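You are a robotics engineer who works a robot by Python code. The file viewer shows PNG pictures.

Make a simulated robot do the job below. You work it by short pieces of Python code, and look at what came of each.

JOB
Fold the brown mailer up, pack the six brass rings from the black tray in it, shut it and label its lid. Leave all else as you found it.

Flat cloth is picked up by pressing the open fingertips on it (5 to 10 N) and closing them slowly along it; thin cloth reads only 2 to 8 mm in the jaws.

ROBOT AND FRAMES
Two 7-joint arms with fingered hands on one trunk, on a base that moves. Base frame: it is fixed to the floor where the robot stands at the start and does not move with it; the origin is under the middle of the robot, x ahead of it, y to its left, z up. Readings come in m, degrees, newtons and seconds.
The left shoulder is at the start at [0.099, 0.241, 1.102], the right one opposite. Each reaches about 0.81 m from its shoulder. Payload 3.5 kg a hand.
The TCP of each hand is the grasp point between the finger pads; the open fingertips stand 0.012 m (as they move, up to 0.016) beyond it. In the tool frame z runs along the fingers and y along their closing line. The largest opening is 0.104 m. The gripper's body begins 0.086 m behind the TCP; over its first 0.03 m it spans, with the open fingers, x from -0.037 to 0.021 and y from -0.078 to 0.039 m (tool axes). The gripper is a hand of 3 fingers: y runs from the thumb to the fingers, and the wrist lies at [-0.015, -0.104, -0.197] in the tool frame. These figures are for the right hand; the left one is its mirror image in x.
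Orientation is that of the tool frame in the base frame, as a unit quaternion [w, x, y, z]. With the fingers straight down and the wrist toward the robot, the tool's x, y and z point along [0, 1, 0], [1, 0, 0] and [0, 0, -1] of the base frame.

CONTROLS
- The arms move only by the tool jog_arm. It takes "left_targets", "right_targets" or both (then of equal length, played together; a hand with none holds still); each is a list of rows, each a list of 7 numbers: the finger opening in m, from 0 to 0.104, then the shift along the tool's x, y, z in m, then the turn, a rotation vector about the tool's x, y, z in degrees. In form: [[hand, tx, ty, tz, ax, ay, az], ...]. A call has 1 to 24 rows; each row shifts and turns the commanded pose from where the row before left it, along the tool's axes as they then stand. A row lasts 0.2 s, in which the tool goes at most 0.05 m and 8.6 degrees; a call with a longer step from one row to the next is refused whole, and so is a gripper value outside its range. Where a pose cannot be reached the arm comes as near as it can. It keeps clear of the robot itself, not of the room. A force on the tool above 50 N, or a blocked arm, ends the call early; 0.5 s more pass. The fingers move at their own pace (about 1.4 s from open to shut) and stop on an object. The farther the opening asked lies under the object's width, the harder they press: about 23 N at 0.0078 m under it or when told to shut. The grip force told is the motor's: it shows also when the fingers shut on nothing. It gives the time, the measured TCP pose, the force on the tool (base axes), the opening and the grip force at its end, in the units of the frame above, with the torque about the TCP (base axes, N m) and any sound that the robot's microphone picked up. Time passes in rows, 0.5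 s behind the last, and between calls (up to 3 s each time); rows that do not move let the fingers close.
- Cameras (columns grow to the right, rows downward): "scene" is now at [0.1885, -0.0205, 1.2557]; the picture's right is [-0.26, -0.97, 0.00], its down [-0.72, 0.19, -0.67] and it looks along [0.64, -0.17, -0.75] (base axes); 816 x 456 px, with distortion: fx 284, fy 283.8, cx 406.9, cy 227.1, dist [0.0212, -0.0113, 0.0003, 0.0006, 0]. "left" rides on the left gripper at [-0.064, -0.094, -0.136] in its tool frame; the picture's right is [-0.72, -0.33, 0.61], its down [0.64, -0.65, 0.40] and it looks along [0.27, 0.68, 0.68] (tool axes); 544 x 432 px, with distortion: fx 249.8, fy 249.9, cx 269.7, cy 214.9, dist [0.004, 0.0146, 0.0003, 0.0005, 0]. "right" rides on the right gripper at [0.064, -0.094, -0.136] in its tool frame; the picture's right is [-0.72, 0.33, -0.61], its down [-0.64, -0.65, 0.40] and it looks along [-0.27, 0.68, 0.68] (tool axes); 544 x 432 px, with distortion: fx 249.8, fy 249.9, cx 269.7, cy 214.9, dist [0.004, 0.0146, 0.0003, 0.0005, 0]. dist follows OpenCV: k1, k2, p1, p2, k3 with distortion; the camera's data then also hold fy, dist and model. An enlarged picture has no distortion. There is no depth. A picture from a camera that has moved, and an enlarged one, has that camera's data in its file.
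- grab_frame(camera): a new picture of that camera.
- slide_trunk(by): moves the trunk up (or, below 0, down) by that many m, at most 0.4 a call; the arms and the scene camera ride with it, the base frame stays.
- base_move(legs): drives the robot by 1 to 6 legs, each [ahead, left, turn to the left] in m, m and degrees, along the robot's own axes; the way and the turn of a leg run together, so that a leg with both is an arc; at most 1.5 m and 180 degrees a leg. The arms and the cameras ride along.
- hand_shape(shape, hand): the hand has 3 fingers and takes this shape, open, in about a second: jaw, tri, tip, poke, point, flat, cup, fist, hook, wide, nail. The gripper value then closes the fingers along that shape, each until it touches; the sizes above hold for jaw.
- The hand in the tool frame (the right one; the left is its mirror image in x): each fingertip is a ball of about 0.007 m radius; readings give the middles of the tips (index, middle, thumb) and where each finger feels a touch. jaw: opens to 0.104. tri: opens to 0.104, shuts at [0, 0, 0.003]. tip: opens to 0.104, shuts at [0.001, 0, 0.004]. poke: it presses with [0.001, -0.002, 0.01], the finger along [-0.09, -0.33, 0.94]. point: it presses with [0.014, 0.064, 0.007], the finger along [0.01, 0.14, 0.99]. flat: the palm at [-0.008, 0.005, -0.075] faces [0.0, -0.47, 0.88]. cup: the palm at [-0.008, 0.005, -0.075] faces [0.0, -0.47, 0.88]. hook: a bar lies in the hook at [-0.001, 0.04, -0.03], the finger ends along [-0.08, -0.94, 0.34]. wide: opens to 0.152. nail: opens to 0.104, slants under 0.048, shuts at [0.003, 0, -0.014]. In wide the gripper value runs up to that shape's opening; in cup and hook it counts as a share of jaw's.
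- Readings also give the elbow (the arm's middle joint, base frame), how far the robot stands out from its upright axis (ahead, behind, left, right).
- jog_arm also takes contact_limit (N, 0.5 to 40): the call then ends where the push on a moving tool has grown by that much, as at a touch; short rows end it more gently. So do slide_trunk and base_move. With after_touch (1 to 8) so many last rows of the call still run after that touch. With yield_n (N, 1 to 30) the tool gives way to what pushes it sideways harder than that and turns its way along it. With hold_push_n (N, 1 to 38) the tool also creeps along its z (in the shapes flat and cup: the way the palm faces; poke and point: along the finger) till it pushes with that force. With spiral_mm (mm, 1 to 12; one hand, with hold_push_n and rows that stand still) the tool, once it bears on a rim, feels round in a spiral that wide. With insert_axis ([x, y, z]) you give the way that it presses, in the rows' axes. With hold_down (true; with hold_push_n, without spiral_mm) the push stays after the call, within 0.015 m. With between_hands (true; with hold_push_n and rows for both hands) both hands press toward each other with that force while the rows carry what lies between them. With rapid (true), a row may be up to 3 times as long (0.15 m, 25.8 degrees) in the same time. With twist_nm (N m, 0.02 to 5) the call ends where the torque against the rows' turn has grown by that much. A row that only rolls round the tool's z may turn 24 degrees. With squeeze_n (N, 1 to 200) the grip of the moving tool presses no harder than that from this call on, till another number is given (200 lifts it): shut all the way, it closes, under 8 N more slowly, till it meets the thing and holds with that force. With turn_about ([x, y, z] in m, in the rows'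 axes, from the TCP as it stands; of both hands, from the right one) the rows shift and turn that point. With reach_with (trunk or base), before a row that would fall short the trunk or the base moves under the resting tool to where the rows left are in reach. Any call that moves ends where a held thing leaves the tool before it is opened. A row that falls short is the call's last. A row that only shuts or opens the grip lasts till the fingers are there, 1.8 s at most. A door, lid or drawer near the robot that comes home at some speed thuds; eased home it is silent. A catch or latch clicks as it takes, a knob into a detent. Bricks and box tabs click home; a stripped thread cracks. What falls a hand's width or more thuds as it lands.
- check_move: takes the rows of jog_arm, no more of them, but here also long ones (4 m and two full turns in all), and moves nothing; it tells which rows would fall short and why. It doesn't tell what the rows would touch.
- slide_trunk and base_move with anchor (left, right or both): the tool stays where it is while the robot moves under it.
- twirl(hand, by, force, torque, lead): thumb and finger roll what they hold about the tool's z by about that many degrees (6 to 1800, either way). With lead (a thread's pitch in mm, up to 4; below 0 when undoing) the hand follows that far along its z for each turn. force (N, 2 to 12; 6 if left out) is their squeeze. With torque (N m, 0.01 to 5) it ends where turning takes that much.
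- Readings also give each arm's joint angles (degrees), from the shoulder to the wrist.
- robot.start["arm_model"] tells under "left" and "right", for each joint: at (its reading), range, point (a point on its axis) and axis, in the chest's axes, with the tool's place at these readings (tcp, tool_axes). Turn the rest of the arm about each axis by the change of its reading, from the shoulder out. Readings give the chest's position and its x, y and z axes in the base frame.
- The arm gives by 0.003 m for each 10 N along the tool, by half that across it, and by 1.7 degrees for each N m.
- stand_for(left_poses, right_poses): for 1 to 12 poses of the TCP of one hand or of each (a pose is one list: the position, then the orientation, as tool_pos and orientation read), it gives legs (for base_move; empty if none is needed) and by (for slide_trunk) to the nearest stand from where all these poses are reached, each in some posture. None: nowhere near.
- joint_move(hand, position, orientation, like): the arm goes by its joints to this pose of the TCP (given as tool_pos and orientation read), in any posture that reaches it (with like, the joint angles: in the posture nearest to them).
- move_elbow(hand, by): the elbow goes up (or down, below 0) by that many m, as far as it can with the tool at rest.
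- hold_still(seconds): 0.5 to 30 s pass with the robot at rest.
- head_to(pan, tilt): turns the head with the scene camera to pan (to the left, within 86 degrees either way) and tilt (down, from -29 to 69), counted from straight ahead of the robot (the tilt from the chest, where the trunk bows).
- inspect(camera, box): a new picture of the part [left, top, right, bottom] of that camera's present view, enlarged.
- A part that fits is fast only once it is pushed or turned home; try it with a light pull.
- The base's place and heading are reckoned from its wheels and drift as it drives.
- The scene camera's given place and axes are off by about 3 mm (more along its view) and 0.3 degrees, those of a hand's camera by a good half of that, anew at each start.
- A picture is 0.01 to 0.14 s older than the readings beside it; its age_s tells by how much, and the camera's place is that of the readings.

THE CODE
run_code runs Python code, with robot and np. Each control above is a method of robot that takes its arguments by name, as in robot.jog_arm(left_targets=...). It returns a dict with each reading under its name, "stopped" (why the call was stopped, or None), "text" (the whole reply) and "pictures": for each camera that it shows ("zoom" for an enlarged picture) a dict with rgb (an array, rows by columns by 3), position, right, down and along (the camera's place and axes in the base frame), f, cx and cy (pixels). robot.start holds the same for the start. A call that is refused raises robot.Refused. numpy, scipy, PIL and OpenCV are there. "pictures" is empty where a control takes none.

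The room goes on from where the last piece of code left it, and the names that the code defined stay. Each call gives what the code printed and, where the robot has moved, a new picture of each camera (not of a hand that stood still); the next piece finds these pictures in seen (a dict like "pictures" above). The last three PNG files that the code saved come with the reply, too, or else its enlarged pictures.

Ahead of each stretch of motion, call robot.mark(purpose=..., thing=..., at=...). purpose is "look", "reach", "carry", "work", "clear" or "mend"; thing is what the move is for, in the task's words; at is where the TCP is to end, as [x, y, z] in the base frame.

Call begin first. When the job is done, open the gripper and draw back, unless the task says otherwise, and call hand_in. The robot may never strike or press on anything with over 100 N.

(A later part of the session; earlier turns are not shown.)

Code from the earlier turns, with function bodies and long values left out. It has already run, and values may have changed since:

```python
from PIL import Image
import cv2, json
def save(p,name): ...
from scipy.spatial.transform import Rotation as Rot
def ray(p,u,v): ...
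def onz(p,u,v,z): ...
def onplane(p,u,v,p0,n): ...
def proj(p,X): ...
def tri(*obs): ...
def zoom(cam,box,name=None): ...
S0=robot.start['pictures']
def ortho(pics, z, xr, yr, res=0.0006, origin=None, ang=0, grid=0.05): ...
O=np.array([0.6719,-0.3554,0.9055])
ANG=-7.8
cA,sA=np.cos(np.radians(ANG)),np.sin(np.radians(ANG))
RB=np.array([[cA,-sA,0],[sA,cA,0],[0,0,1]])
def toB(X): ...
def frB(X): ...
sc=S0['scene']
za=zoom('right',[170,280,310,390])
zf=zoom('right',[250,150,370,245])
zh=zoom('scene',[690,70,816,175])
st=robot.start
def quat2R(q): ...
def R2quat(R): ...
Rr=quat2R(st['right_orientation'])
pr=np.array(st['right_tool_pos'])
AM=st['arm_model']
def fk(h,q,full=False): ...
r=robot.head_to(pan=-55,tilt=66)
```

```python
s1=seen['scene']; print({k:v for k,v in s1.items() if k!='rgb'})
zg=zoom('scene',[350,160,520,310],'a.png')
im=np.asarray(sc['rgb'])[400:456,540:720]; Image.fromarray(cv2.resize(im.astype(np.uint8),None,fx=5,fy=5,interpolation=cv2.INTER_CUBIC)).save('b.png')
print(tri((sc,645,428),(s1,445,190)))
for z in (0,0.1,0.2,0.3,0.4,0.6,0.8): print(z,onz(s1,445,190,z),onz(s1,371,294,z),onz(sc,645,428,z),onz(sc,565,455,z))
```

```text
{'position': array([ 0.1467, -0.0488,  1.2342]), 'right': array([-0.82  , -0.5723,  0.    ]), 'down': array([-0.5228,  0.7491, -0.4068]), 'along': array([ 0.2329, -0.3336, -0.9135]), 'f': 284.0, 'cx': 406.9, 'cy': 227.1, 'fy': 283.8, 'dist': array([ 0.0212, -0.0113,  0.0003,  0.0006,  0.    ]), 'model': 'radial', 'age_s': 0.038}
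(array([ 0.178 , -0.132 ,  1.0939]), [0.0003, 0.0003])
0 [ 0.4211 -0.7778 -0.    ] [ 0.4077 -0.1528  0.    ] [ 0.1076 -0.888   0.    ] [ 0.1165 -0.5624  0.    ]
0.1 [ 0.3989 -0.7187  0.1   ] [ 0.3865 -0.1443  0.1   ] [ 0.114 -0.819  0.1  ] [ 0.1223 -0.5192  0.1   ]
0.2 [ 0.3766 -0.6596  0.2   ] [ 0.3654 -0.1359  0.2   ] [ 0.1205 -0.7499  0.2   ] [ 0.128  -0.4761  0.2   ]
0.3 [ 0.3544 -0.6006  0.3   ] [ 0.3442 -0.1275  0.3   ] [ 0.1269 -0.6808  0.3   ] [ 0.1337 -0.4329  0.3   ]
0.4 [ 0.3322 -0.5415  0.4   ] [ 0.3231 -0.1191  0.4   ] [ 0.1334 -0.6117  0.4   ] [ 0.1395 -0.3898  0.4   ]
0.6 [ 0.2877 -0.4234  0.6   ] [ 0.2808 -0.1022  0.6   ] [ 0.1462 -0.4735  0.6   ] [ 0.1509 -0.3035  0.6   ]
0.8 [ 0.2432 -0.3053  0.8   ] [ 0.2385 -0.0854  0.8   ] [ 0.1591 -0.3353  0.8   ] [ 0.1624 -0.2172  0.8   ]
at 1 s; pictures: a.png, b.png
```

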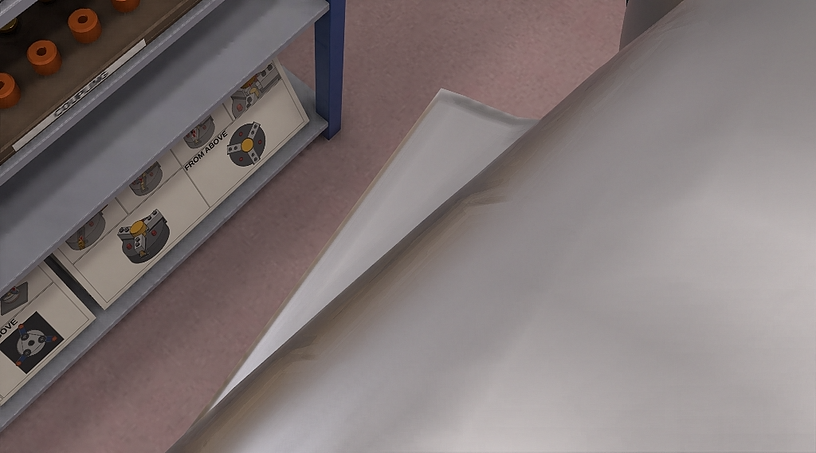

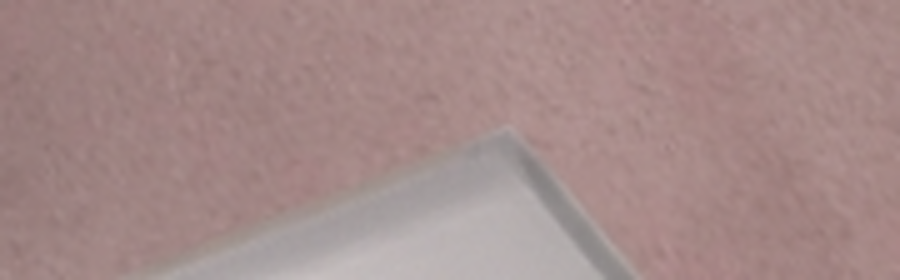

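```python
tgt=frB([-0.47,0.0,0])[:2]; cur=np.array(r['robot x, y, heading']); d=tgt-cur[:2]; turn=ANG-cur[2]
a=np.radians(-(cur[2]+turn/2)); leg=[float(np.cos(a)*d[0]-np.sin(a)*d[1]),float(np.sin(a)*d[0]+np.cos(a)*d[1]),float(turn)]
print(tgt,leg)
robot.mark(purpose='reach',thing='brown mailer',at=[float(x) for x in frB([0.08,-0.013,0.297])])
robot.head_to(pan=0,tilt=45)
r=robot.base_move(legs=[leg]); print(r['text'])
```

```text
[ 0.2062 -0.2916] [0.2302321530301075, -0.27647877278513866, -7.8999999999999995]
time_s: 5.7
left_tool_pos: [0.7507, -0.3855, 1.2027]
left_orientation: [0.0, 0.755, 0.656, 0.0]
left_wrist_force: [0.9, -0.2, 0.2]
left_torque: [0.04, 0.05, -0.01]
left_gripper_width: 0.1037
left_finger_force: 0.0
left_shape: jaw
left_fingertips: [[-0.0059, 0.0578, 0.0031], [0.0102, 0.0594, 0.0047], [-0.0001, -0.0589, 0.0023]]
left_joint angles: [122.3, -2.8, -52.8, 67.0, 56.0, -115.2, 56.2]
left_elbow: [0.6096, -0.1478, 1.2167]
right_tool_pos: [0.4414, -0.764, 1.0743]
right_orientation: [0.001, 0.755, 0.656, -0.001]
right_wrist_force: [0.2, 0.3, -0.1]
right_torque: [-0.03, -0.02, 0.01]
right_gripper_width: 0.1037
right_finger_force: 0.0
right_shape: jaw
right_fingertips: [[0.0062, 0.0586, 0.002], [-0.0116, 0.0592, 0.0037], [0.0001, -0.0592, 0.0017]]
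right_joint angles: [-8.5, 70.7, 84.2, 133.1, 99.6, -114.7, 26.3]
right_elbow: [0.2036, -0.8349, 1.0317]
trunk travel left (down, up): [-0.2, 0.554]
robot x, y, heading: [0.2117, -0.2943, -8.2]
stands out: [0.626, 0.24, 0.302, 0.597]
chest position: [0.2875, -0.3046, 1.1057]
chest axes: [[0.9653, -0.138, -0.2215], [0.1416, 0.9899, 0.0002], [0.2192, -0.0316, 0.9752]]
head pan, tilt: [-0.1, 45.0]
at 6 s; pictures: scene, right, left
```

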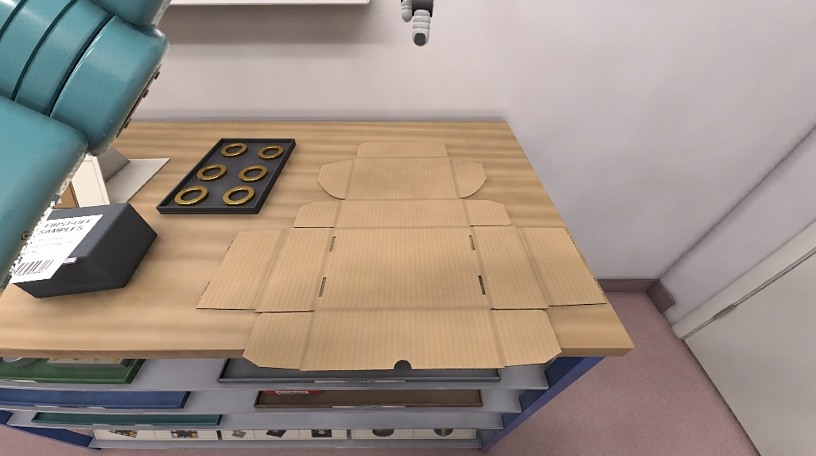

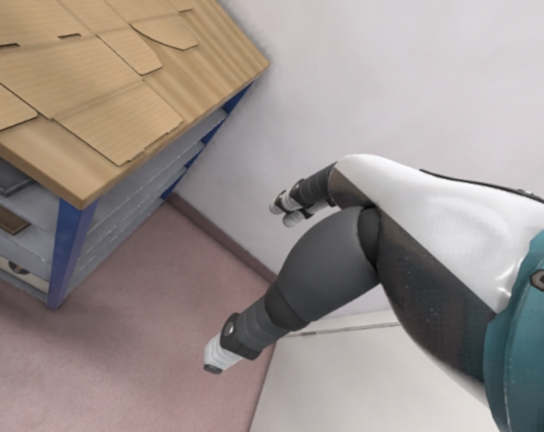

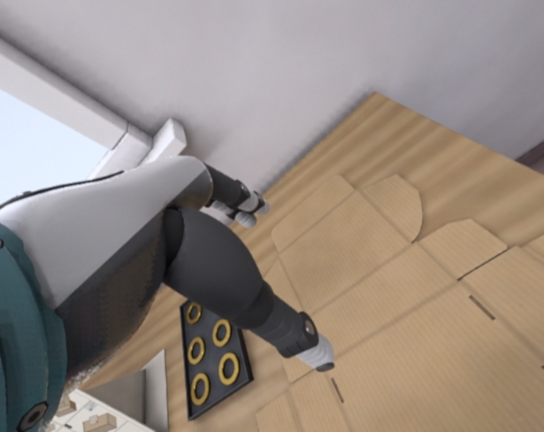

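```python
S1=dict(seen); R1=r
zc=zoom('scene',[290,205,520,335],'a.png')
zl1=zoom('left',[320,230,544,420],'b.png'); zr1=zoom('right',[0,0,220,175],'c.png')
# outline model of the flat blank, in its own frame
slots=[(su*0.0415,sv*0.1165,0) for su in (1,-1) for sv in (1,-1)]
for z,n in ((zc,'s'),(zl1,'l'),(zr1,'r')): print(n,proj(z,[frB(s) for s in slots]).round(1).tolist())
```

```text
s [[158.1, 137.3], [646.3, 134.5], [123.2, 286.5], [680.5, 282.9]]
l [[76.4, 370.5], [407.4, 178.8], [152.1, 536.5], [572.0, 342.6]]
r [[-307.5, -329.8], [173.3, 96.4], [-624.2, -395.0], [19.8, 128.6]]
at 6 s; pictures: a.png, b.png, c.png
```

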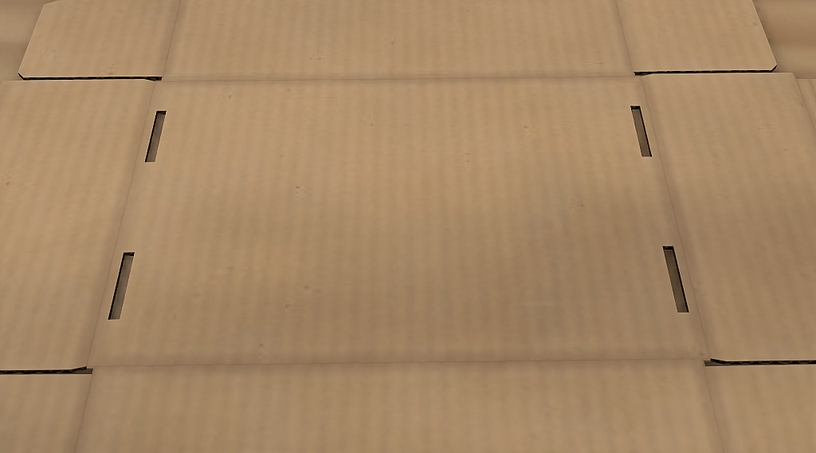

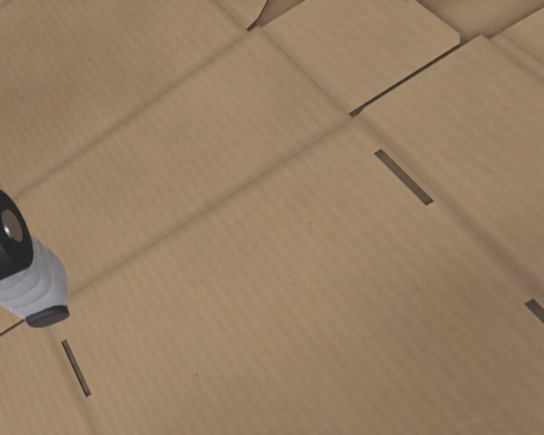

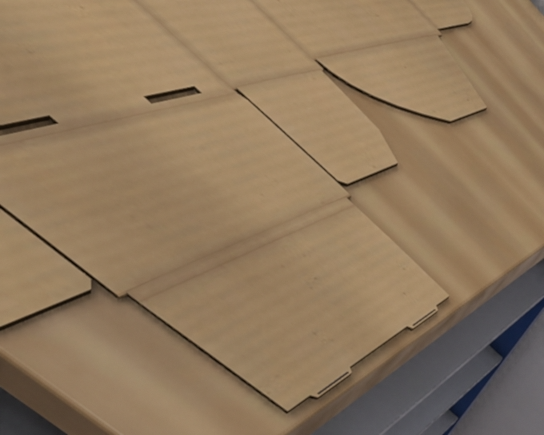

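```python
H=cv2.getPerspectiveTransform(np.float32([[484,158],[689,145],[722,274],[525,290]]),np.float32([[.124,.08],[-.124,.08],[-.124,-.08],[.124,-.08]]))
print('label corners (v,u)',cv2.perspectiveTransform(np.float32([[[578,172],[640,167],[665,261],[605,266]]]),H))
print(toB(tri((zc,636,131),(zl1,404,177),(zr1,173,94))[0]), toB(tri((zc,155,136),(zl1,76,368))[0]))
from scipy.interpolate import CubicSpline, PchipInterpolator
from scipy.spatial.transform import Slerp
R0=np.array([[0,1,0],[1,0,0],[0,0,-1.]])
def Rz(a): return Rot.from_euler('z',a,degrees=True).as_matrix()
def Ry(a): return Rot.from_euler('y',a,degrees=True).as_matrix()
def Rx(a): return Rot.from_euler('x',a,degrees=True).as_matrix()
RW=RB.copy(); OW=O.copy()      # work frame (fixed): the blank's first place
def toW(X): return (np.array(X)-OW)@RW
def frW(X): return OW+np.array(X)@RW.T
def ori(yaw,pitch,roll=0): return Rz(yaw)@Rx(roll)@Ry(-pitch)@R0     # in the work frame
LAST=r
def upd(res):
    global LAST
    LAST=res; return res
def pose(h,res=None):
    res=res or LAST
    return toW(res[h+'_tool_pos']), RW.T@quat2R(res[h+'_orientation'])
def ypr(R):
    e=Rot.from_matrix(R@R0.T).as_euler('ZXY',degrees=True); return np.array([e[0],-e[2],e[1]])
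def tips(h,res=None):
    res=res or LAST; p,R=pose(h,res); return np.array(res[h+'_fingertips'])@R.T+p
def show(res=None):
    res=res or LAST
    print('t',res['time_s'],'stopped',res['stopped'], [l for l in res['text'].split('\n') if any(k in l.lower() for k in ('sound','click','thud','short','heard','crack'))])
    for h in ('left','right'):
        if h+'_tool_pos' not in res: continue
        p,R=pose(h,res)
        print(h,'p',p,'ypr',ypr(R).round(1),'F',(np.array(res[h+'_wrist_force'])@RW).round(1),'w',res[h+'_gripper_width'],res[h+'_finger_force'],res[h+'_shape'],'q',res[h+'_joint angles'])
        print('   tips',tips(h,res).round(4).tolist(),[ (k,res[k]) for k in res if k.startswith(h) and ('touch' in k or 'mean' in k)])
def ik(h,p,R,q0,res=None,iters=200,wq=None):
    res=res or LAST; C=np.array(res['chest axes']).T; c=np.array(res['chest position'])
    Pt=C.T@(frW(p)-c); Rt=C.T@RW@R; q=np.array(q0,float); lo,hi=np.array(AM[h]['range']).T
    for i in range(iters):
        P,RT,pts,axs=fk(h,q,True)
        e=np.r_[Pt-P,0.25*Rot.from_matrix(Rt@RT.T).as_rotvec()]
        if np.linalg.norm(e)<2e-4: break
        J=np.vstack([np.cross(axs,P-pts).T,0.25*axs.T])
        free=np.ones(7,bool)
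        for k in range(3):
            Jf=J*free; dq=np.degrees(Jf.T@np.linalg.solve(Jf@Jf.T+1e-4*np.eye(6),e))
            bad=((q<=lo+1e-6)&(dq<0))|((q>=hi-1e-6)&(dq>0))
            if not (bad&free).any(): break
            free&=~bad
        dq*=min(1,8/max(1e-9,np.abs(dq).max())); q=np.clip(q+dq,lo,hi)
    return q,np.linalg.norm(e),toW(C@pts[3]+c)
def dense(p0,Rs0,g0,wps,n_per=40):
    # wps: (pos,R,opening); smooth path through them
    P=[np.array(p0)]+[np.array(w[0],float) for w in wps]; Rs=[Rs0]+[w[1] for w in wps]; G=[g0]+[w[2] for w in wps]
    return P,Rs,G
def mkrows(h,wps,n=None,v=0.04,w=7.5,start=None,smooth=True,g0=None):
    p0,Rs0=start if start is not None else pose(h)
    g0=wps[0][2] if g0 is None else g0
    P,Rs,G=dense(p0,Rs0,g0,wps)
    RR=Rot.from_matrix(np.array(Rs))
    seg=[max(np.linalg.norm(P[i+1]-P[i])/v,np.degrees((RR[i].inv()*RR[i+1]).magnitude())/w,1e-3)*(wps[i][3] if len(wps[i])>3 else 1) for i in range(len(wps))]
    T=np.r_[0,np.cumsum(seg)]
    fp=PchipInterpolator(T,np.array(P)) if (smooth and len(P)>2) else (lambda t: np.stack([np.interp(t,T,np.array(P)[:,k]) for k in range(3)],-1))
    sl=Slerp(T,RR)
    N=n or max(1,int(np.ceil(T[-1]-1e-6)))
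    while True:
        ts=np.minimum(np.linspace(0,T[-1],N+1),T[-1]); PP=fp(ts); QQ=sl(ts).as_matrix(); GG=np.interp(ts,T,G)
        rows=[[float(GG[i+1])]+[float(x) for x in QQ[i].T@(PP[i+1]-PP[i])]+[float(x) for x in np.degrees(Rot.from_matrix(QQ[i].T@QQ[i+1]).as_rotvec())] for i in range(N)]
        a=np.array(rows)
        if np.linalg.norm(a[:,1:4],axis=1).max()<0.0495 and np.linalg.norm(a[:,4:],axis=1).max()<8.5: break
        N+=1
    return rows,list(zip(PP[1:],QQ[1:]))
def simik(h,poses,q0=None):
    q=q0 if q0 is not None else LAST[h+'_joint angles']
    for i,(p,R) in enumerate(poses):
        q,e,el=ik(h,p,R,q); print(i,p.round(3),q.round(0),round(e,4),el.round(2))
def mark(purpose,thing,p): robot.mark(purpose=purpose,thing=thing,at=[round(float(x),4) for x in frW(p)])
show()
print('shoulders',[toW(np.array(r['chest axes']).T@[0.02,s*0.2405,0]+r['chest position']) for s in (1,-1)])
```

```text
label corners (v,u) [[[ 0.0187  0.0567]
  [-0.0573  0.0578]
  [-0.0568 -0.0581]
  [ 0.0187 -0.0584]]]
[ 0.0438 -0.1141 -0.001 ] [ 0.0431  0.1177 -0.0014]
t 5.7 stopped None []
left p [ 0.0822 -0.0191  0.2972] ypr [-0.2 -0.   0. ] F [ 0.9 -0.1  0.2] w 0.1037 0.0 jaw q [122.3, -2.8, -52.8, 67.0, 56.0, -115.2, 56.2]
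   tips [[0.1399, -0.0253, 0.2941], [0.1416, -0.0092, 0.2925], [0.0233, -0.019, 0.2949]] []
right p [-0.1729 -0.4361  0.1688] ypr [-0.2  0.  -0.2] F [ 0.2  0.3 -0.1] w 0.1037 0.0 jaw q [-8.5, 70.7, 84.2, 133.1, 99.6, -114.7, 26.3]
   tips [[-0.1143, -0.4301, 0.1668], [-0.1138, -0.4479, 0.1651], [-0.2321, -0.4358, 0.1671]] []
shoulders [array([-0.3668,  0.2385,  0.1958]), array([-0.3697, -0.2424,  0.1957])]
at 6 s; pictures: none, as the robot has not moved
```

```python
mark('reach','brown mailer',[-0.2,0.1,0.0])
upd(robot.hand_shape(shape='flat',hand='left')); upd(robot.hand_shape(shape='flat',hand='right')); print(LAST['text'])
```

```text
time_s: 7.5
left_tool_pos: [0.7508, -0.3856, 1.2029]
left_orientation: [0.0, 0.755, 0.656, 0.0]
left_wrist_force: [0.2, -0.4, 0.1]
left_torque: [-0.01, 0.0, -0.02]
left_gripper_width: 0.0001
left_finger_force: 0.1
left_shape: flat
left_fingertips: [[-0.0127, 0.0942, -0.0205], [0.0107, 0.106, -0.019], [-0.0406, 0.0573, -0.0462]]
left_joint angles: [122.3, -2.8, -52.8, 67.0, 56.0, -115.2, 56.2]
left_elbow: [0.6096, -0.1478, 1.2167]
right_tool_pos: [0.4415, -0.7641, 1.0745]
right_orientation: [0.001, 0.755, 0.656, -0.001]
right_wrist_force: [0.3, 0.0, -0.3]
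right_torque: [0.0, 0.02, 0.0]
right_gripper_width: 0.0005
right_finger_force: 0.1
right_shape: flat
right_fingertips: [[0.0108, 0.0922, -0.0223], [-0.0118, 0.1016, -0.0147], [0.0491, 0.0507, -0.0428]]
right_joint angles: [-8.5, 70.7, 84.3, 133.1, 99.6, -114.7, 26.3]
right_elbow: [0.2036, -0.8349, 1.0317]
trunk travel left (down, up): [-0.2, 0.554]
robot x, y, heading: [0.212, -0.2947, -8.2]
stands out: [0.666, 0.24, 0.302, 0.597]
chest position: [0.2876, -0.3048, 1.1057]
chest axes: [[0.9654, -0.1381, -0.2213], [0.1416, 0.9899, 0.0], [0.2191, -0.0313, 0.9752]]
head pan, tilt: [-0.1, 45.0]
at 8 s; pictures: scene, right, left
```

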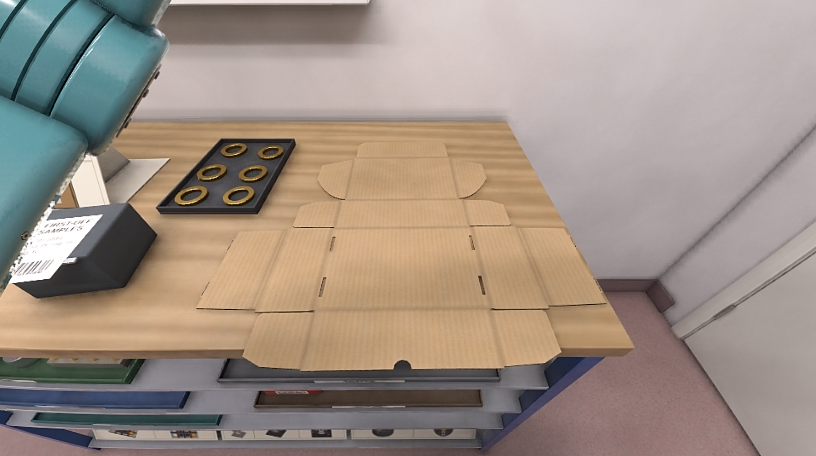

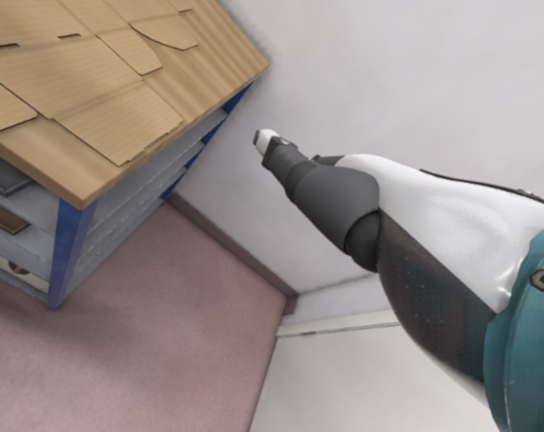

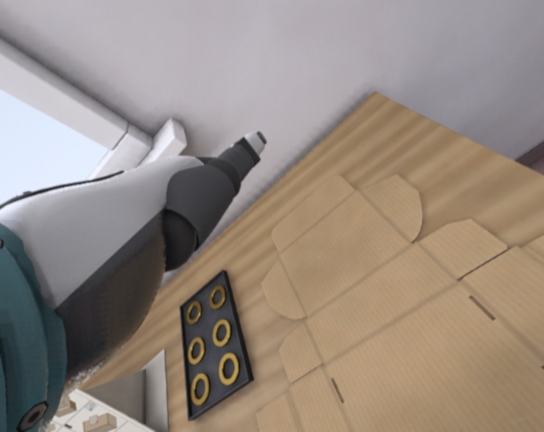

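```python
def robW():
    x,y,th=LAST['robot x, y, heading']; return np.r_[toW([x,y,0])[:2],th-ANG]
def drive(u,v,purpose,thing,at):
    c=robW(); d=Rz(-c[2])[:2,:2]@(np.array([u,v])-c[:2]); mark(purpose,thing,at)
    return upd(robot.base_move(legs=[[float(d[0]),float(d[1]),0.0]]))
print(robW())
drive(-0.51,-0.18,'reach','brown mailer',[0.04,-0.2,0.297]); show(); print(robW())
MID={'left':np.array([0.011,0.106,-0.019]),'right':np.array([-0.011,0.106,-0.019])}
def at_tip(tip,R,off): return np.array(tip,float)-R@off
RL=ori(-55,10)
wl=[(at_tip([0.045,0.0,0.12],ori(-40,8),MID['left']),ori(-40,8),0.104),(at_tip([0.035,-0.02,0.025],RL,MID['left']),RL,0.104)]
rowsL,ps=mkrows('left',wl); simik('left',ps)
try: print(robot.check_move(left_targets=rowsL)['text'])
except Exception as e: print('refused',e)
```

```text
[-0.4639 -0.0023 -0.4   ]
t 9.5 stopped None []
left p [ 0.0378 -0.1925  0.296 ] ypr [-0.2 -0.   0. ] F [ 0.7 -0.7  0.1] w 0.0001 0.1 flat q [122.3, -2.8, -52.8, 67.0, 56.0, -115.2, 56.2]
   tips [[0.1319, -0.2055, 0.3165], [0.1438, -0.1822, 0.315], [0.0935, -0.2332, 0.3418]] []
right p [-0.2177 -0.6115  0.1685] ypr [-0.2  0.  -0.2] F [0.4 0.2 0.1] w 0.0005 0.1 flat q [-8.5, 70.7, 84.3, 133.1, 99.6, -114.7, 26.3]
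   tips [[-0.1255, -0.601, 0.1908], [-0.1115, -0.6225, 0.1876], [-0.1605, -0.571, 0.2154]] []
[-0.5134 -0.1782 -0.3   ]
0 [ 0.023 -0.15   0.283] [ 120.    8.  -54.   83.   64. -115.   58.] 0.0 [-0.13  0.08  0.3 ]
1 [ 0.009 -0.11   0.268] [ 115.   17.  -51.   94.   67. -115.   57.] 0.0 [-0.13  0.13  0.28]
2 [-0.003 -0.073  0.251] [ 111.   25.  -48.  104.   70. -114.   55.] 0.0 [-0.13  0.17  0.25]
3 [-0.013 -0.041  0.232] [ 106.   32.  -44.  111.   73. -111.   51.] 0.0 [-0.15  0.21  0.23]
4 [-0.021 -0.012  0.211] [ 100.   40.  -41.  117.   75. -108.   46.] 0.0 [-0.17  0.24  0.2 ]
5 [-0.028  0.012  0.189] [  93.   46.  -37.  122.   77. -103.   40.] 0.0 [-0.19  0.27  0.18]
6 [-0.034  0.031  0.165] [ 86.  53. -33. 125.  79. -97.  34.] 0.0 [-0.22  0.29  0.16]
7 [-0.037  0.045  0.14 ] [ 78.  58. -30. 127.  81. -90.  27.] 0.0 [-0.25  0.31  0.15]
8 [-0.04   0.054  0.114] [ 70.  63. -28. 128.  82. -83.  20.] 0.0 [-0.27  0.33  0.14]
9 [-0.04   0.057  0.087] [ 63.  66. -26. 129.  83. -76.  14.] 0.0 [-0.29  0.33  0.13]
10 [-0.039  0.057  0.058] [ 56.  68. -26. 128.  84. -69.   5.] 0.0 [-0.31  0.34  0.12]
11 [-0.037  0.057  0.024] [ 50.  69. -27. 125.  86. -63.  -4.] 0.0001 [-0.32  0.34  0.11]
12 [-0.032  0.056 -0.012] [ 45.  67. -28. 121.  88. -59. -15.] 0.0002 [-0.32  0.34  0.1 ]
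every row is in reach
left fingertips at the last pose, as now bent (base frame): [[0.677, -0.38, 0.931], [0.703, -0.381, 0.931], [0.633, -0.356, 0.95]]
at 9 s; pictures: scene, right, left
```

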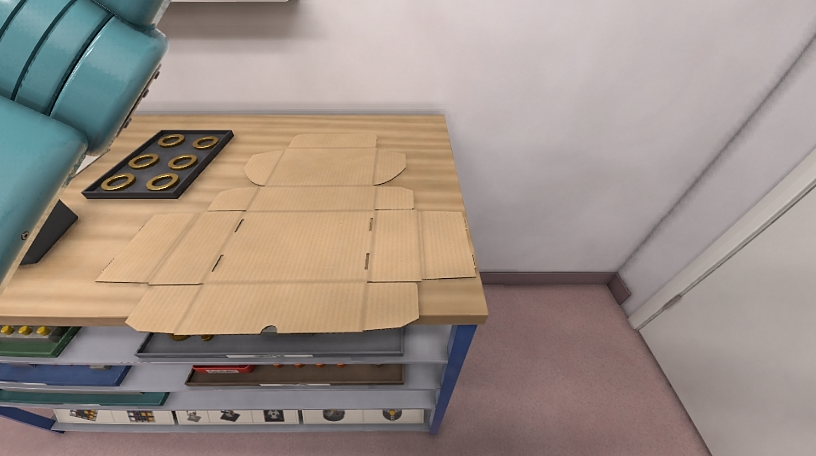

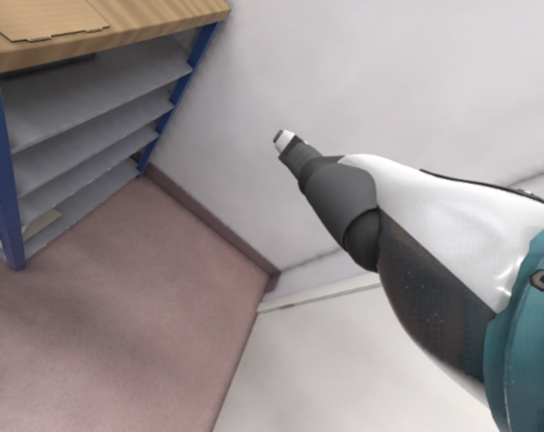

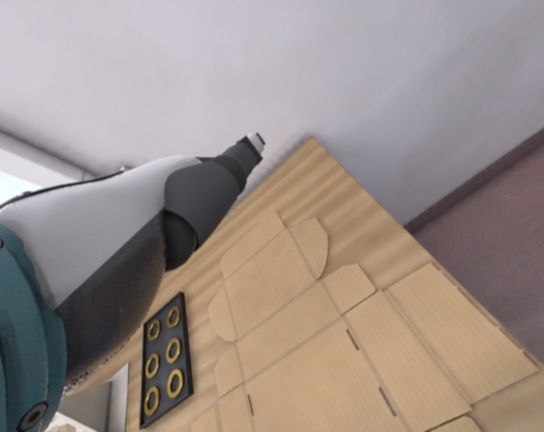

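```python
def both(wl,wr,sl=None,sr=None,v=0.04,w=7.5,n=None,gl=None,gr=None,smooth=True):
    a,_=mkrows('left',wl,v=v,w=w,start=sl,g0=gl,smooth=smooth); b,_=mkrows('right',wr,v=v,w=w,start=sr,g0=gr,smooth=smooth); N=max(len(a),len(b),n or 0)
    while True:
        a,pa=mkrows('left',wl,n=N,v=v,w=w,start=sl,g0=gl,smooth=smooth); b,pb=mkrows('right',wr,n=N,v=v,w=w,start=sr,g0=gr,smooth=smooth)
        if len(a)==len(b): return a,b,pa,pb
        N=max(len(a),len(b))
def W(h,tip,R,g=0.104,off=None,k=1): return (at_tip(tip,R,MID[h] if off is None else np.array(off)),R,g,k)
def rotabout(p0,axis,ang,p,R):
    Q=Rot.from_rotvec(np.array(axis,float)*np.radians(ang)).as_matrix(); return np.array(p0)+Q@(np.array(p)-p0),Q@R
RL=ori(-48,8); RR_=ori(75,48)
wl=[W('left',[0.045,-0.07,0.10],ori(-38,8)),W('left',[0.035,-0.07,0.022],RL)]
wr=[W('right',[0.02,-0.42,0.0],ori(55,36)),W('right',[0.055,-0.325,-0.05],RR_)]
a,b,pa,pb=both(wl,wr); print(len(a))
for p,R in pb: print((p+R@MID['right']).round(3),end=' ')
print(); simik('right',pb)
print(robot.check_move(left_targets=a,right_targets=b)['text'])
# the later fold arc
qe=ik('right',*pb[-1],LAST['right_joint angles'])[0]
q=LAST['right_joint angles']
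for p,R in pb: q=ik('right',p,R,q)[0]
hinge=np.array([0.003,0,-0.0015]); p0=at_tip([0.071,-0.296,-0.0105],RR_,MID['right'])
arc=[rotabout(hinge,[0,-1,0],t,p0,RR_) for t in range(0,136,15)]; simik('right',arc,q)
```

```text
12
[-0.09  -0.605  0.16 ] [-0.069 -0.585  0.135] [-0.051 -0.562  0.111] [-0.035 -0.539  0.089] [-0.02  -0.514  0.068] [-0.008 -0.488  0.049] [ 0.004 -0.463  0.03 ] [ 0.014 -0.437  0.012] [ 0.024 -0.413 -0.005] [ 0.035 -0.386 -0.022] [ 0.045 -0.356 -0.036] [ 0.055 -0.325 -0.05 ] 
0 [-0.195 -0.604  0.134] [ -10.   63.   78.  135.   96. -105.   17.] 0.0001 [-0.45 -0.7   0.09]
1 [-0.172 -0.594  0.102] [-10.  57.  71. 136.  93. -97.   9.] 0.0001 [-0.46 -0.68  0.06]
2 [-0.15  -0.581  0.071] [-10.  52.  64. 135.  91. -88.  -1.] 0.0001 [-0.47 -0.67  0.04]
3 [-0.128 -0.566  0.042] [-10.  48.  55. 133.  90. -81. -10.] 0.0001 [-0.47 -0.66  0.02]
4 [-0.107 -0.549  0.014] [ -8.  45.  47. 129.  90. -75. -21.] 0.0002 [-0.47 -0.64  0.  ]
5 [-0.086 -0.53  -0.013] [ -5.  43.  38. 124.  92. -71. -32.] 0.0 [-0.46 -0.63 -0.01]
6 [-0.066 -0.511 -0.038] [ -1.  41.  30. 117.  95. -68. -43.] 0.0 [-0.44 -0.62 -0.02]
7 [-0.046 -0.49  -0.062] [  5.  38.  22. 110.  98. -68. -55.] 0.0 [-0.42 -0.61 -0.04]
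8 [-0.026 -0.468 -0.084] [ 11.  35.  16. 101. 102. -71. -65.] 0.0 [-0.39 -0.6  -0.05]
9 [-0.007 -0.441 -0.105] [ 19.  32.   9.  91. 104. -74. -74.] 0.0 [-0.36 -0.58 -0.05]
10 [ 0.012 -0.41  -0.124] [ 26.  28.   4.  79. 106. -79. -82.] 0.0 [-0.32 -0.56 -0.06]
11 [ 0.03  -0.377 -0.141] [ 35.  23.  -1.  64. 107. -84. -91.] 0.0 [-0.28 -0.54 -0.05]
every row is in reach
left fingertips at the last pose, as now bent (base frame): [[0.67, -0.433, 0.929], [0.696, -0.43, 0.929], [0.624, -0.415, 0.949]]
right fingertips at the last pose, as now bent (base frame): [[0.658, -0.685, 0.848], [0.683, -0.684, 0.856], [0.614, -0.713, 0.839]]
0 [ 0.046 -0.348 -0.102] [ 37.  22.  -3.  71. 105. -80. -83.] 0.0 [-0.27 -0.53 -0.05]
1 [ 0.07  -0.348 -0.088] [ 40.  20.  -1.  68. 106. -81. -99.] 0.0 [-0.26 -0.52 -0.04]
2 [ 0.09  -0.348 -0.067] [  42.   18.    1.   65.  108.  -83. -114.] 0.0 [-0.25 -0.51 -0.04]
3 [ 0.104 -0.348 -0.042] [  45.   17.    3.   63.  109.  -85. -128.] 0.0 [-0.24 -0.5  -0.03]
4 [ 0.111 -0.348 -0.015] [  47.   15.    5.   62.  110.  -88. -141.] 0.0 [-0.23 -0.5  -0.03]
5 [ 0.111 -0.348  0.014] [  48.   14.    6.   62.  112.  -92. -154.] 0.0 [-0.22 -0.5  -0.03]
6 [ 0.103 -0.348  0.041] [  48.   14.    8.   64.  113.  -95. -166.] 0.0 [-0.22 -0.49 -0.03]
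7 [ 0.089 -0.348  0.066] [  54.   -2.   35.   68.   90. -115. -172.] 0.0045 [-0.2  -0.42 -0.02]
8 [ 0.069 -0.348  0.086] [  50.   -3.   32.   80.   96. -115. -172.] 0.033 [-0.21 -0.42 -0.03]
9 [ 0.044 -0.348  0.1  ] [  47.   -2.   31.   91.  102. -115. -172.] 0.0646 [-0.22 -0.42 -0.04]
at 9 s; pictures: scene
```

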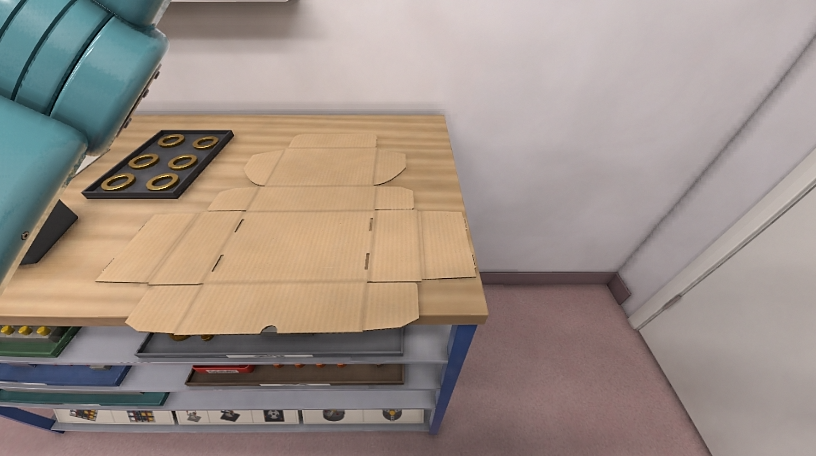

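```python
def rows_from(start,poses,g=0.104):
    p,R=start; out=[]
    for i,(p2,R2) in enumerate(poses):
        gg=g[i] if hasattr(g,'__len__') else g
        out.append([float(gg)]+[float(x) for x in R.T@(p2-p)]+[float(x) for x in np.degrees(Rot.from_matrix(R.T@R2).as_rotvec())]); p,R=p2,R2
    return out
print(robot.check_move(right_targets=rows_from(pose('right'),pb[1::2]+arc))['text'])
def allik(h,p,R,n=60,seed=0):
    rng=np.random.default_rng(seed); lo,hi=np.array(AM[h]['range']).T; out=[]
    for i in range(n):
        q,e,el=ik(h,p,R,rng.uniform(lo,hi),iters=120)
        if e<1e-3: out.append((q,el,np.minimum(q-lo,hi-q).min()))
    return sorted(out,key=lambda t:-t[2])
for k in (0,6,9):
    print('theta',k*15)
    for q,el,m in allik('right',*arc[k],n=40)[:7]: print(q.round(0),el.round(2),round(m))
```

```text
right hand would fall short: row 15, 16 (row 15: joint 6, 7 at its end (1 is at the shoulder); short by 0.027 m and 15.0 degrees; another posture of the arm reaches the last pose; with reach_with the robot looks for a place from which the rows are in reach)
right fingertips at the last pose, as now bent (base frame): [[0.615, -0.65, 0.948], [0.593, -0.643, 0.959], [0.645, -0.689, 0.926]]
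theta 0
[ 70.  50. -86.  71.   0.  54.  61.] [-0.23 -0.63  0.08] 61
[ 61.  49. -69.  71. -14.  55.  69.] [-0.25 -0.63  0.06] 60
[ 73.  50. -91.  71.   5.  54.  58.] [-0.23 -0.63  0.09] 56
[ 76.  50. -95.  71.   8.  54.  56.] [-0.23 -0.63  0.1 ] 52
[ 39.  31. -18.  71. -60.  70.  92.] [-0.27 -0.57 -0.03] 45
[ 39.  32. -19.  71. 121. -70. -88.] [-0.27 -0.57 -0.03] 43
[ 40.  33. -21.  71. 123. -69. -88.] [-0.27 -0.57 -0.02] 41
theta 90
[ 63.  43. -57.  64.  -8.  74. -13.] [-0.22 -0.6   0.06] 41
[ 58.  40. -46.  64. -18.  75.  -8.] [-0.23 -0.59  0.04] 40
[ 54.  36. -35.  64. -27.  77.  -3.] [-0.23 -0.58  0.02] 38
[  92.   44. -113.   64. -148.  -78.  145.] [-0.19 -0.61  0.14] 16
[  49.   12.   10.   64.  110.  -97. -165.] [-0.22 -0.49 -0.03] 7
[  48.   15.    6.   64.  114.  -94. -166.] [-0.22 -0.5  -0.02] 6
[  48.   17.    1.   64.  119.  -91. -168.] [-0.23 -0.51 -0.02] 4
theta 135
[ 53.  40. -34.  73. -26.  84. -42.] [-0.24 -0.6   0.03] 31
[ 49.  34. -21.  73. -36.  87. -35.] [-0.24 -0.58  0.  ] 28
[ 49.  34. -21.  73. -36.  88. -35.] [-0.24 -0.58  0.  ] 27
[ 48.  33. -19.  73. -38.  88. -34.] [-0.24 -0.57  0.  ] 27
[ 50.  37. -26.  74. 148. -86. 142.] [-0.24 -0.59  0.01] 16
[  46.   17.    5.   74.  121. -101.  157.] [-0.23 -0.51 -0.03] 14
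[  49.    6.   21.   74.  107. -113.  163.] [-0.22 -0.46 -0.03] 2
at 9 s; pictures: scene
```

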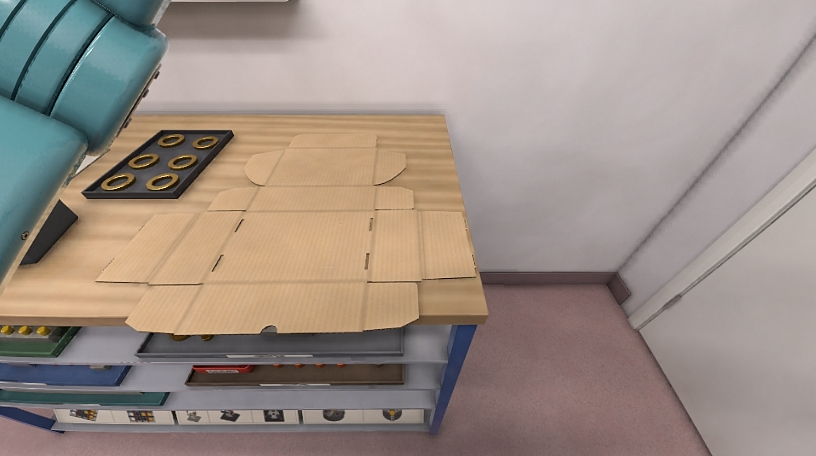

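```python
def fkW(h,q,res=None):
    res=res or LAST; C=np.array(res['chest axes']).T; c=np.array(res['chest position'])
    P,RT,pts,axs=fk(h,q,True); return toW(C@P+c),RW.T@C@RT,np.array([toW(C@x+c) for x in pts])
def jpath(h,q1,off,q0=None,n=10):
    q0=np.array(LAST[h+'_joint angles'] if q0 is None else q0)
    for t in np.linspace(0,1,n+1):
        P,R,pts=fkW(h,q0+(np.array(q1)-q0)*t); print(round(t,2),'tip',(P+R@off).round(2),'wrist',pts[5].round(2),'elbow',pts[3].round(2))
ppre=at_tip([0.05,-0.345,-0.05],RR_,MID['right'])
qpre,e,el=ik('right',ppre,RR_,[55,47,-60,70,-20,55,70]); print(qpre,e,el)
jpath('right',qpre,MID['right'])
```

```text
[ 51.5773  48.7462 -59.5435  62.9785 -18.3504  65.0701  66.2514] 4.022552370620207e-06 [-0.2679 -0.628   0.0352]
0.0 tip [-0.11 -0.62  0.19] wrist [-0.32 -0.62  0.37] elbow [-0.44 -0.71  0.13]
0.1 tip [-0.03 -0.66  0.22] wrist [-0.28 -0.66  0.34] elbow [-0.43 -0.71  0.11]
0.2 tip [ 0.03 -0.71  0.23] wrist [-0.23 -0.69  0.31] elbow [-0.42 -0.7   0.09]
0.3 tip [ 0.08 -0.75  0.23] wrist [-0.19 -0.7   0.26] elbow [-0.4  -0.7   0.08]
0.4 tip [ 0.12 -0.77  0.22] wrist [-0.14 -0.71  0.21] elbow [-0.38 -0.69  0.07]
0.5 tip [ 0.16 -0.76  0.21] wrist [-0.1  -0.7   0.15] elbow [-0.37 -0.68  0.05]
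0.6 tip [ 0.19 -0.71  0.19] wrist [-0.07 -0.69  0.1 ] elbow [-0.35 -0.67  0.05]
0.7 tip [ 0.2  -0.63  0.16] wrist [-0.05 -0.67  0.04] elbow [-0.33 -0.66  0.04]
0.8 tip [ 0.19 -0.52  0.11] wrist [-0.03 -0.64 -0.01] elbow [-0.31 -0.65  0.03]
0.9 tip [ 0.14 -0.41  0.03] wrist [-0.02 -0.62 -0.05] elbow [-0.29 -0.64  0.03]
1.0 tip [ 0.05 -0.35 -0.05] wrist [-0.02 -0.61 -0.09] elbow [-0.27 -0.63  0.04]
at 9 s; pictures: none, as the robot has not moved
```

```python
def jmove(h,p,R,like=None):
    kw=dict(hand=h,position=[float(x) for x in frW(p)],orientation=R2quat(RW@R))
    if like is not None: kw['like']=[float(x) for x in like]
    return upd(robot.joint_move(**kw))
def jog(h,rows,**kw):
    for i in range(0,len(rows),24):
        res=upd(robot.jog_arm(**{h+'_targets':rows[i:i+24]},**kw))
        if res['stopped']: break
    return res
def go(h,wps,v=0.04,w=7.5,n=None,start=None,g0=None,smooth=True,**kw):
    rows,ps=mkrows(h,wps,v=v,w=w,n=n,start=start,g0=g0,smooth=smooth); return jog(h,rows,**kw)
mark('reach','back wall of the brown mailer',ppre)
jmove('right',ppre,RR_,qpre); show()
wl=[W('left',[0.045,-0.07,0.10],ori(-38,8)),W('left',[0.035,-0.07,0.02],RL,k=1.5)]
mark('reach','base of the brown mailer',at_tip([0.035,-0.07,0.006],RL,MID['left']))
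go('left',wl); show()
go('left',[W('left',[0.035,-0.07,-0.004],RL)],v=0.004,contact_limit=4); show(); print(LAST['text'])
```

```text
t 14.2 stopped None []
left p [ 0.0373 -0.1932  0.2958] ypr [-0.2 -0.   0. ] F [0.1 0.5 0.4] w 0.0001 0.0 flat q [122.4, -2.9, -52.8, 66.9, 56.0, -115.2, 56.1]
   tips [[0.1315, -0.2051, 0.3171], [0.1433, -0.1829, 0.3148], [0.093, -0.234, 0.3416]] []
right p [ 0.0254 -0.3964 -0.1423] ypr [74.9 48.1  0.1] F [-0.3  0.8  0.1] w 0.0005 0.0 flat q [51.8, 49.0, -60.3, 63.4, -17.5, 64.7, 65.9]
   tips [[0.0278, -0.3478, -0.0584], [0.0507, -0.3444, -0.0505], [-0.0128, -0.3829, -0.0683]] []
t 17.2 stopped None []
left p [-0.0421 -0.0015 -0.0145] ypr [-48.    7.9   0.1] F [ 0.5  0.3 -0.7] w 0.0001 0.0 flat q [75.0, 67.4, -65.2, 129.9, 70.4, -52.0, 15.3]
   tips [[0.0098, -0.0765, 0.0196], [0.0343, -0.0705, 0.019], [-0.0395, -0.0651, 0.0385]] []
right p [ 0.0254 -0.3966 -0.1421] ypr [74.9 48.1  0.1] F [1.6 0.5 0.7] w 0.0005 0.1 flat q [51.1, 48.3, -59.0, 62.6, -18.6, 65.2, 66.3]
   tips [[0.0277, -0.348, -0.0582], [0.0506, -0.3446, -0.0503], [-0.0128, -0.3831, -0.0681]] []
t 18.9 stopped None []
left p [-0.0428 -0.0012 -0.0335] ypr [-47.9   8.6  -0.2] F [-0.1  0.1  3.6] w 0.0001 0.1 flat q [71.8, 67.8, -66.3, 129.3, 67.6, -48.3, 14.9]
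   tips [[0.0099, -0.0756, 0.0025], [0.0335, -0.0701, 0.0031], [-0.0403, -0.0642, 0.0203]] [('left_touch', [[-0.0112, 0.0938, -0.0173], [0.0108, 0.1071, -0.0148], None])]
right p [ 0.0253 -0.3965 -0.1421] ypr [74.9 48.1  0.1] F [ 0.3 -0.2 -0.1] w 0.0005 0.1 flat q [51.1, 48.3, -59.0, 62.6, -18.6, 65.2, 66.3]
   tips [[0.0276, -0.3479, -0.0582], [0.0505, -0.3445, -0.0503], [-0.013, -0.383, -0.0681]] []
time_s: 18.9
left_tool_pos: [0.6293, -0.3508, 0.872]
left_orientation: [0.072, 0.953, 0.294, 0.02]
left_wrist_force: [-0.1, 0.1, 3.6]
left_torque: [-0.25, -0.16, 0.02]
left_gripper_width: 0.0001
left_finger_force: 0.1
left_shape: flat
left_fingertips: [[-0.0108, 0.0949, -0.0221], [0.0103, 0.1066, -0.021], [-0.0405, 0.0559, -0.0458]]
left_touch: [[-0.0112, 0.0938, -0.0173], [0.0108, 0.1071, -0.0148], -]
left_joint angles: [71.8, 67.8, -66.3, 129.3, 67.6, -48.3, 14.9]
left_elbow: [0.4311, 0.0131, 1.0416]
right_tool_pos: [0.6431, -0.7517, 0.7634]
right_orientation: [0.08, 0.182, 0.895, 0.4]
right_wrist_force: [0.3, -0.2, -0.1]
right_torque: [-0.04, 0.02, 0.02]
right_gripper_width: 0.0005
right_finger_force: 0.1
right_shape: flat
right_fingertips: [[0.0106, 0.0942, -0.0205], [-0.0106, 0.1063, -0.019], [0.0406, 0.0571, -0.047]]
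right_joint angles: [51.1, 48.3, -59.0, 62.6, -18.6, 65.2, 66.3]
right_elbow: [0.3211, -0.9418, 0.9396]
left joints allow a turn about the tool's z of: [200.0, -130.0]
trunk travel left (down, up): [-0.2, 0.554]
robot x, y, heading: [0.1389, -0.4627, -8.1]
stands out: [0.572, 0.24, 0.579, 0.521]
chest position: [0.2181, -0.4716, 1.1069]
chest axes: [[0.9658, -0.1376, -0.2197], [0.141, 0.99, 0.0], [0.2175, -0.031, 0.9756]]
head pan, tilt: [-0.1, 45.0]
at 19 s; pictures: scene, right, left
```

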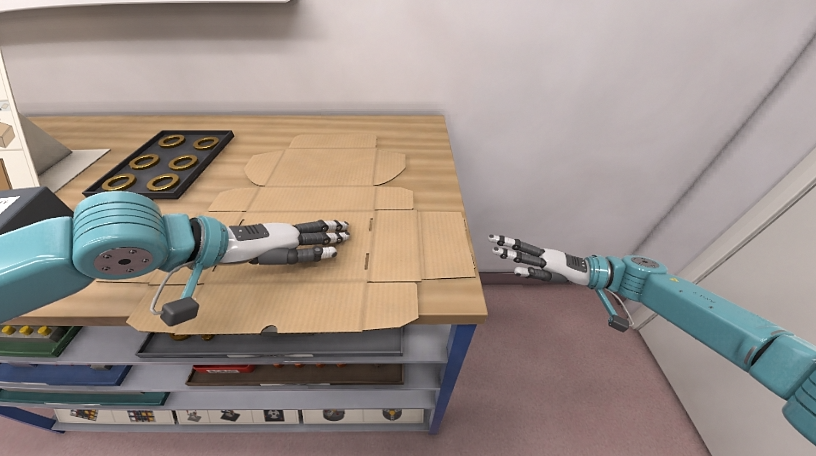

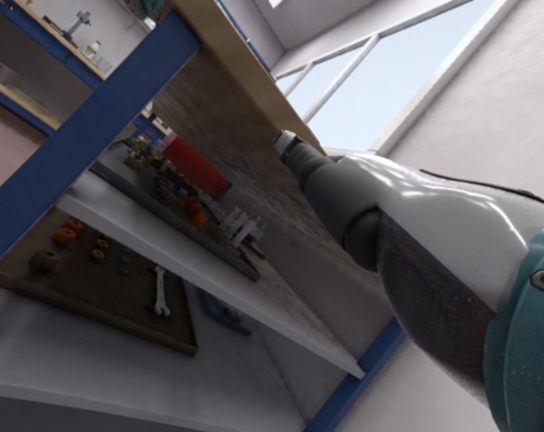

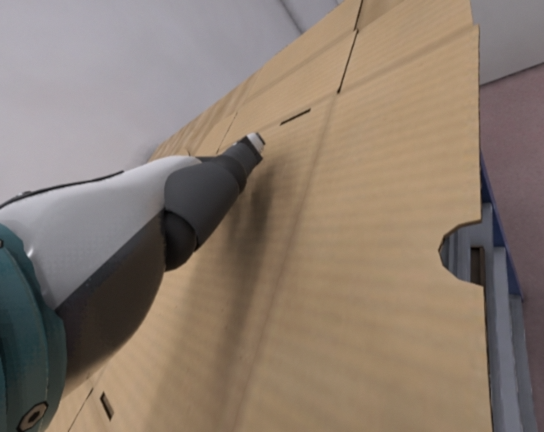

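```python
CMD={'left':(at_tip([0.035,-0.07,-0.004],RL,MID['left']),RL),'right':(ppre,RR_)}
def goc(h,wps,**kw):
    res=go(h,wps,start=CMD[h],**kw); CMD[h]=(np.array(wps[-1][0]),wps[-1][1]) if not res['stopped'] else pose(h); return res
RL2=ori(-48,4)
wl=[W('left',[0.035,-0.07,-0.009],RL2,k=1),W('left',[0.032,-0.078,-0.009],RL2,k=2),W('left',[-0.037,-0.252,-0.009],RL2),W('left',[-0.04,-0.26,-0.009],RL2,k=2)]
rows,ps=mkrows('left',wl,v=0.018,w=3,start=CMD['left'],smooth=False); print(len(rows),robot.check_move(left_targets=rows)['text'])
mark('carry','brown mailer',wl[-1][0])
goc('left',wl,v=0.018,w=3,smooth=False); show()
```

```text
14 every row is in reach
left fingertips at the last pose, as now bent (base frame): [[0.573, -0.611, 0.902], [0.598, -0.608, 0.901], [0.526, -0.593, 0.924]]
t 22.2 stopped None []
left p [-0.1148 -0.1908 -0.028 ] ypr [-47.5   5.8   0.1] F [0.  3.4 6. ] w 0.0957 0.1 flat q [77.7, 28.0, -75.5, 135.8, 41.0, -81.3, 52.9]
   tips [[-0.0604, -0.2676, 0.0053], [-0.0364, -0.2594, 0.0012], [-0.1102, -0.2559, 0.0231]] [('left_touch', [None, [0.0113, 0.1063, -0.0158], None])]
right p [ 0.0252 -0.3962 -0.1419] ypr [74.9 48.1  0.1] F [ 0.2  0.  -0.1] w 0.0005 0.0 flat q [51.1, 48.8, -58.9, 63.5, -18.6, 64.8, 66.5]
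   tips [[0.0276, -0.3476, -0.058], [0.0505, -0.3442, -0.0501], [-0.013, -0.3827, -0.0679]] []
at 22 s; pictures: scene, left
```

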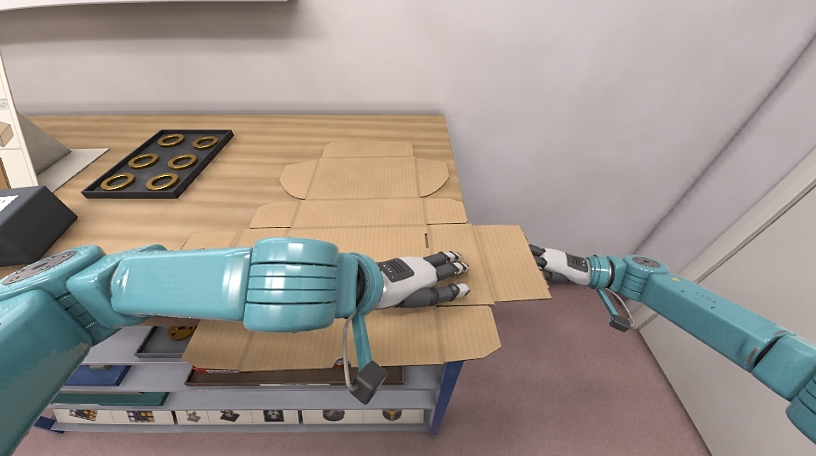

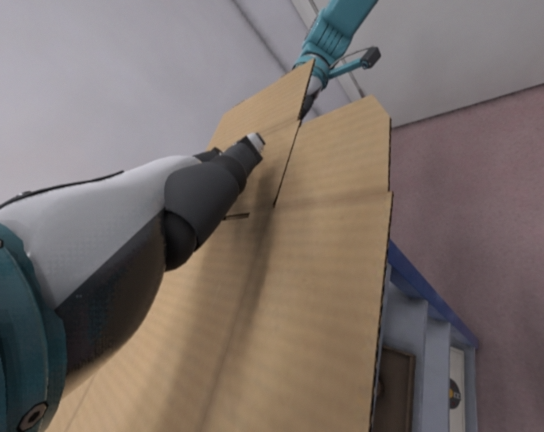

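```python
def scene_ortho(boxes,z,xr,yr,res=0.0006,name='a.png'):
    pics=[zoom('scene',b) for b in boxes]
    im=ortho([seen['scene']]+pics,OW[2]+z,xr,yr,res=res,origin=OW,ang=ANG); Image.fromarray(im).save(name); return pics
pics=scene_ortho([[170,130,400,260],[360,130,590,260],[360,250,590,380],[170,250,400,380]],-0.001,(-0.25,0.40),(-0.42,0.24))
```

```text
at 22 s; pictures: a.png
```

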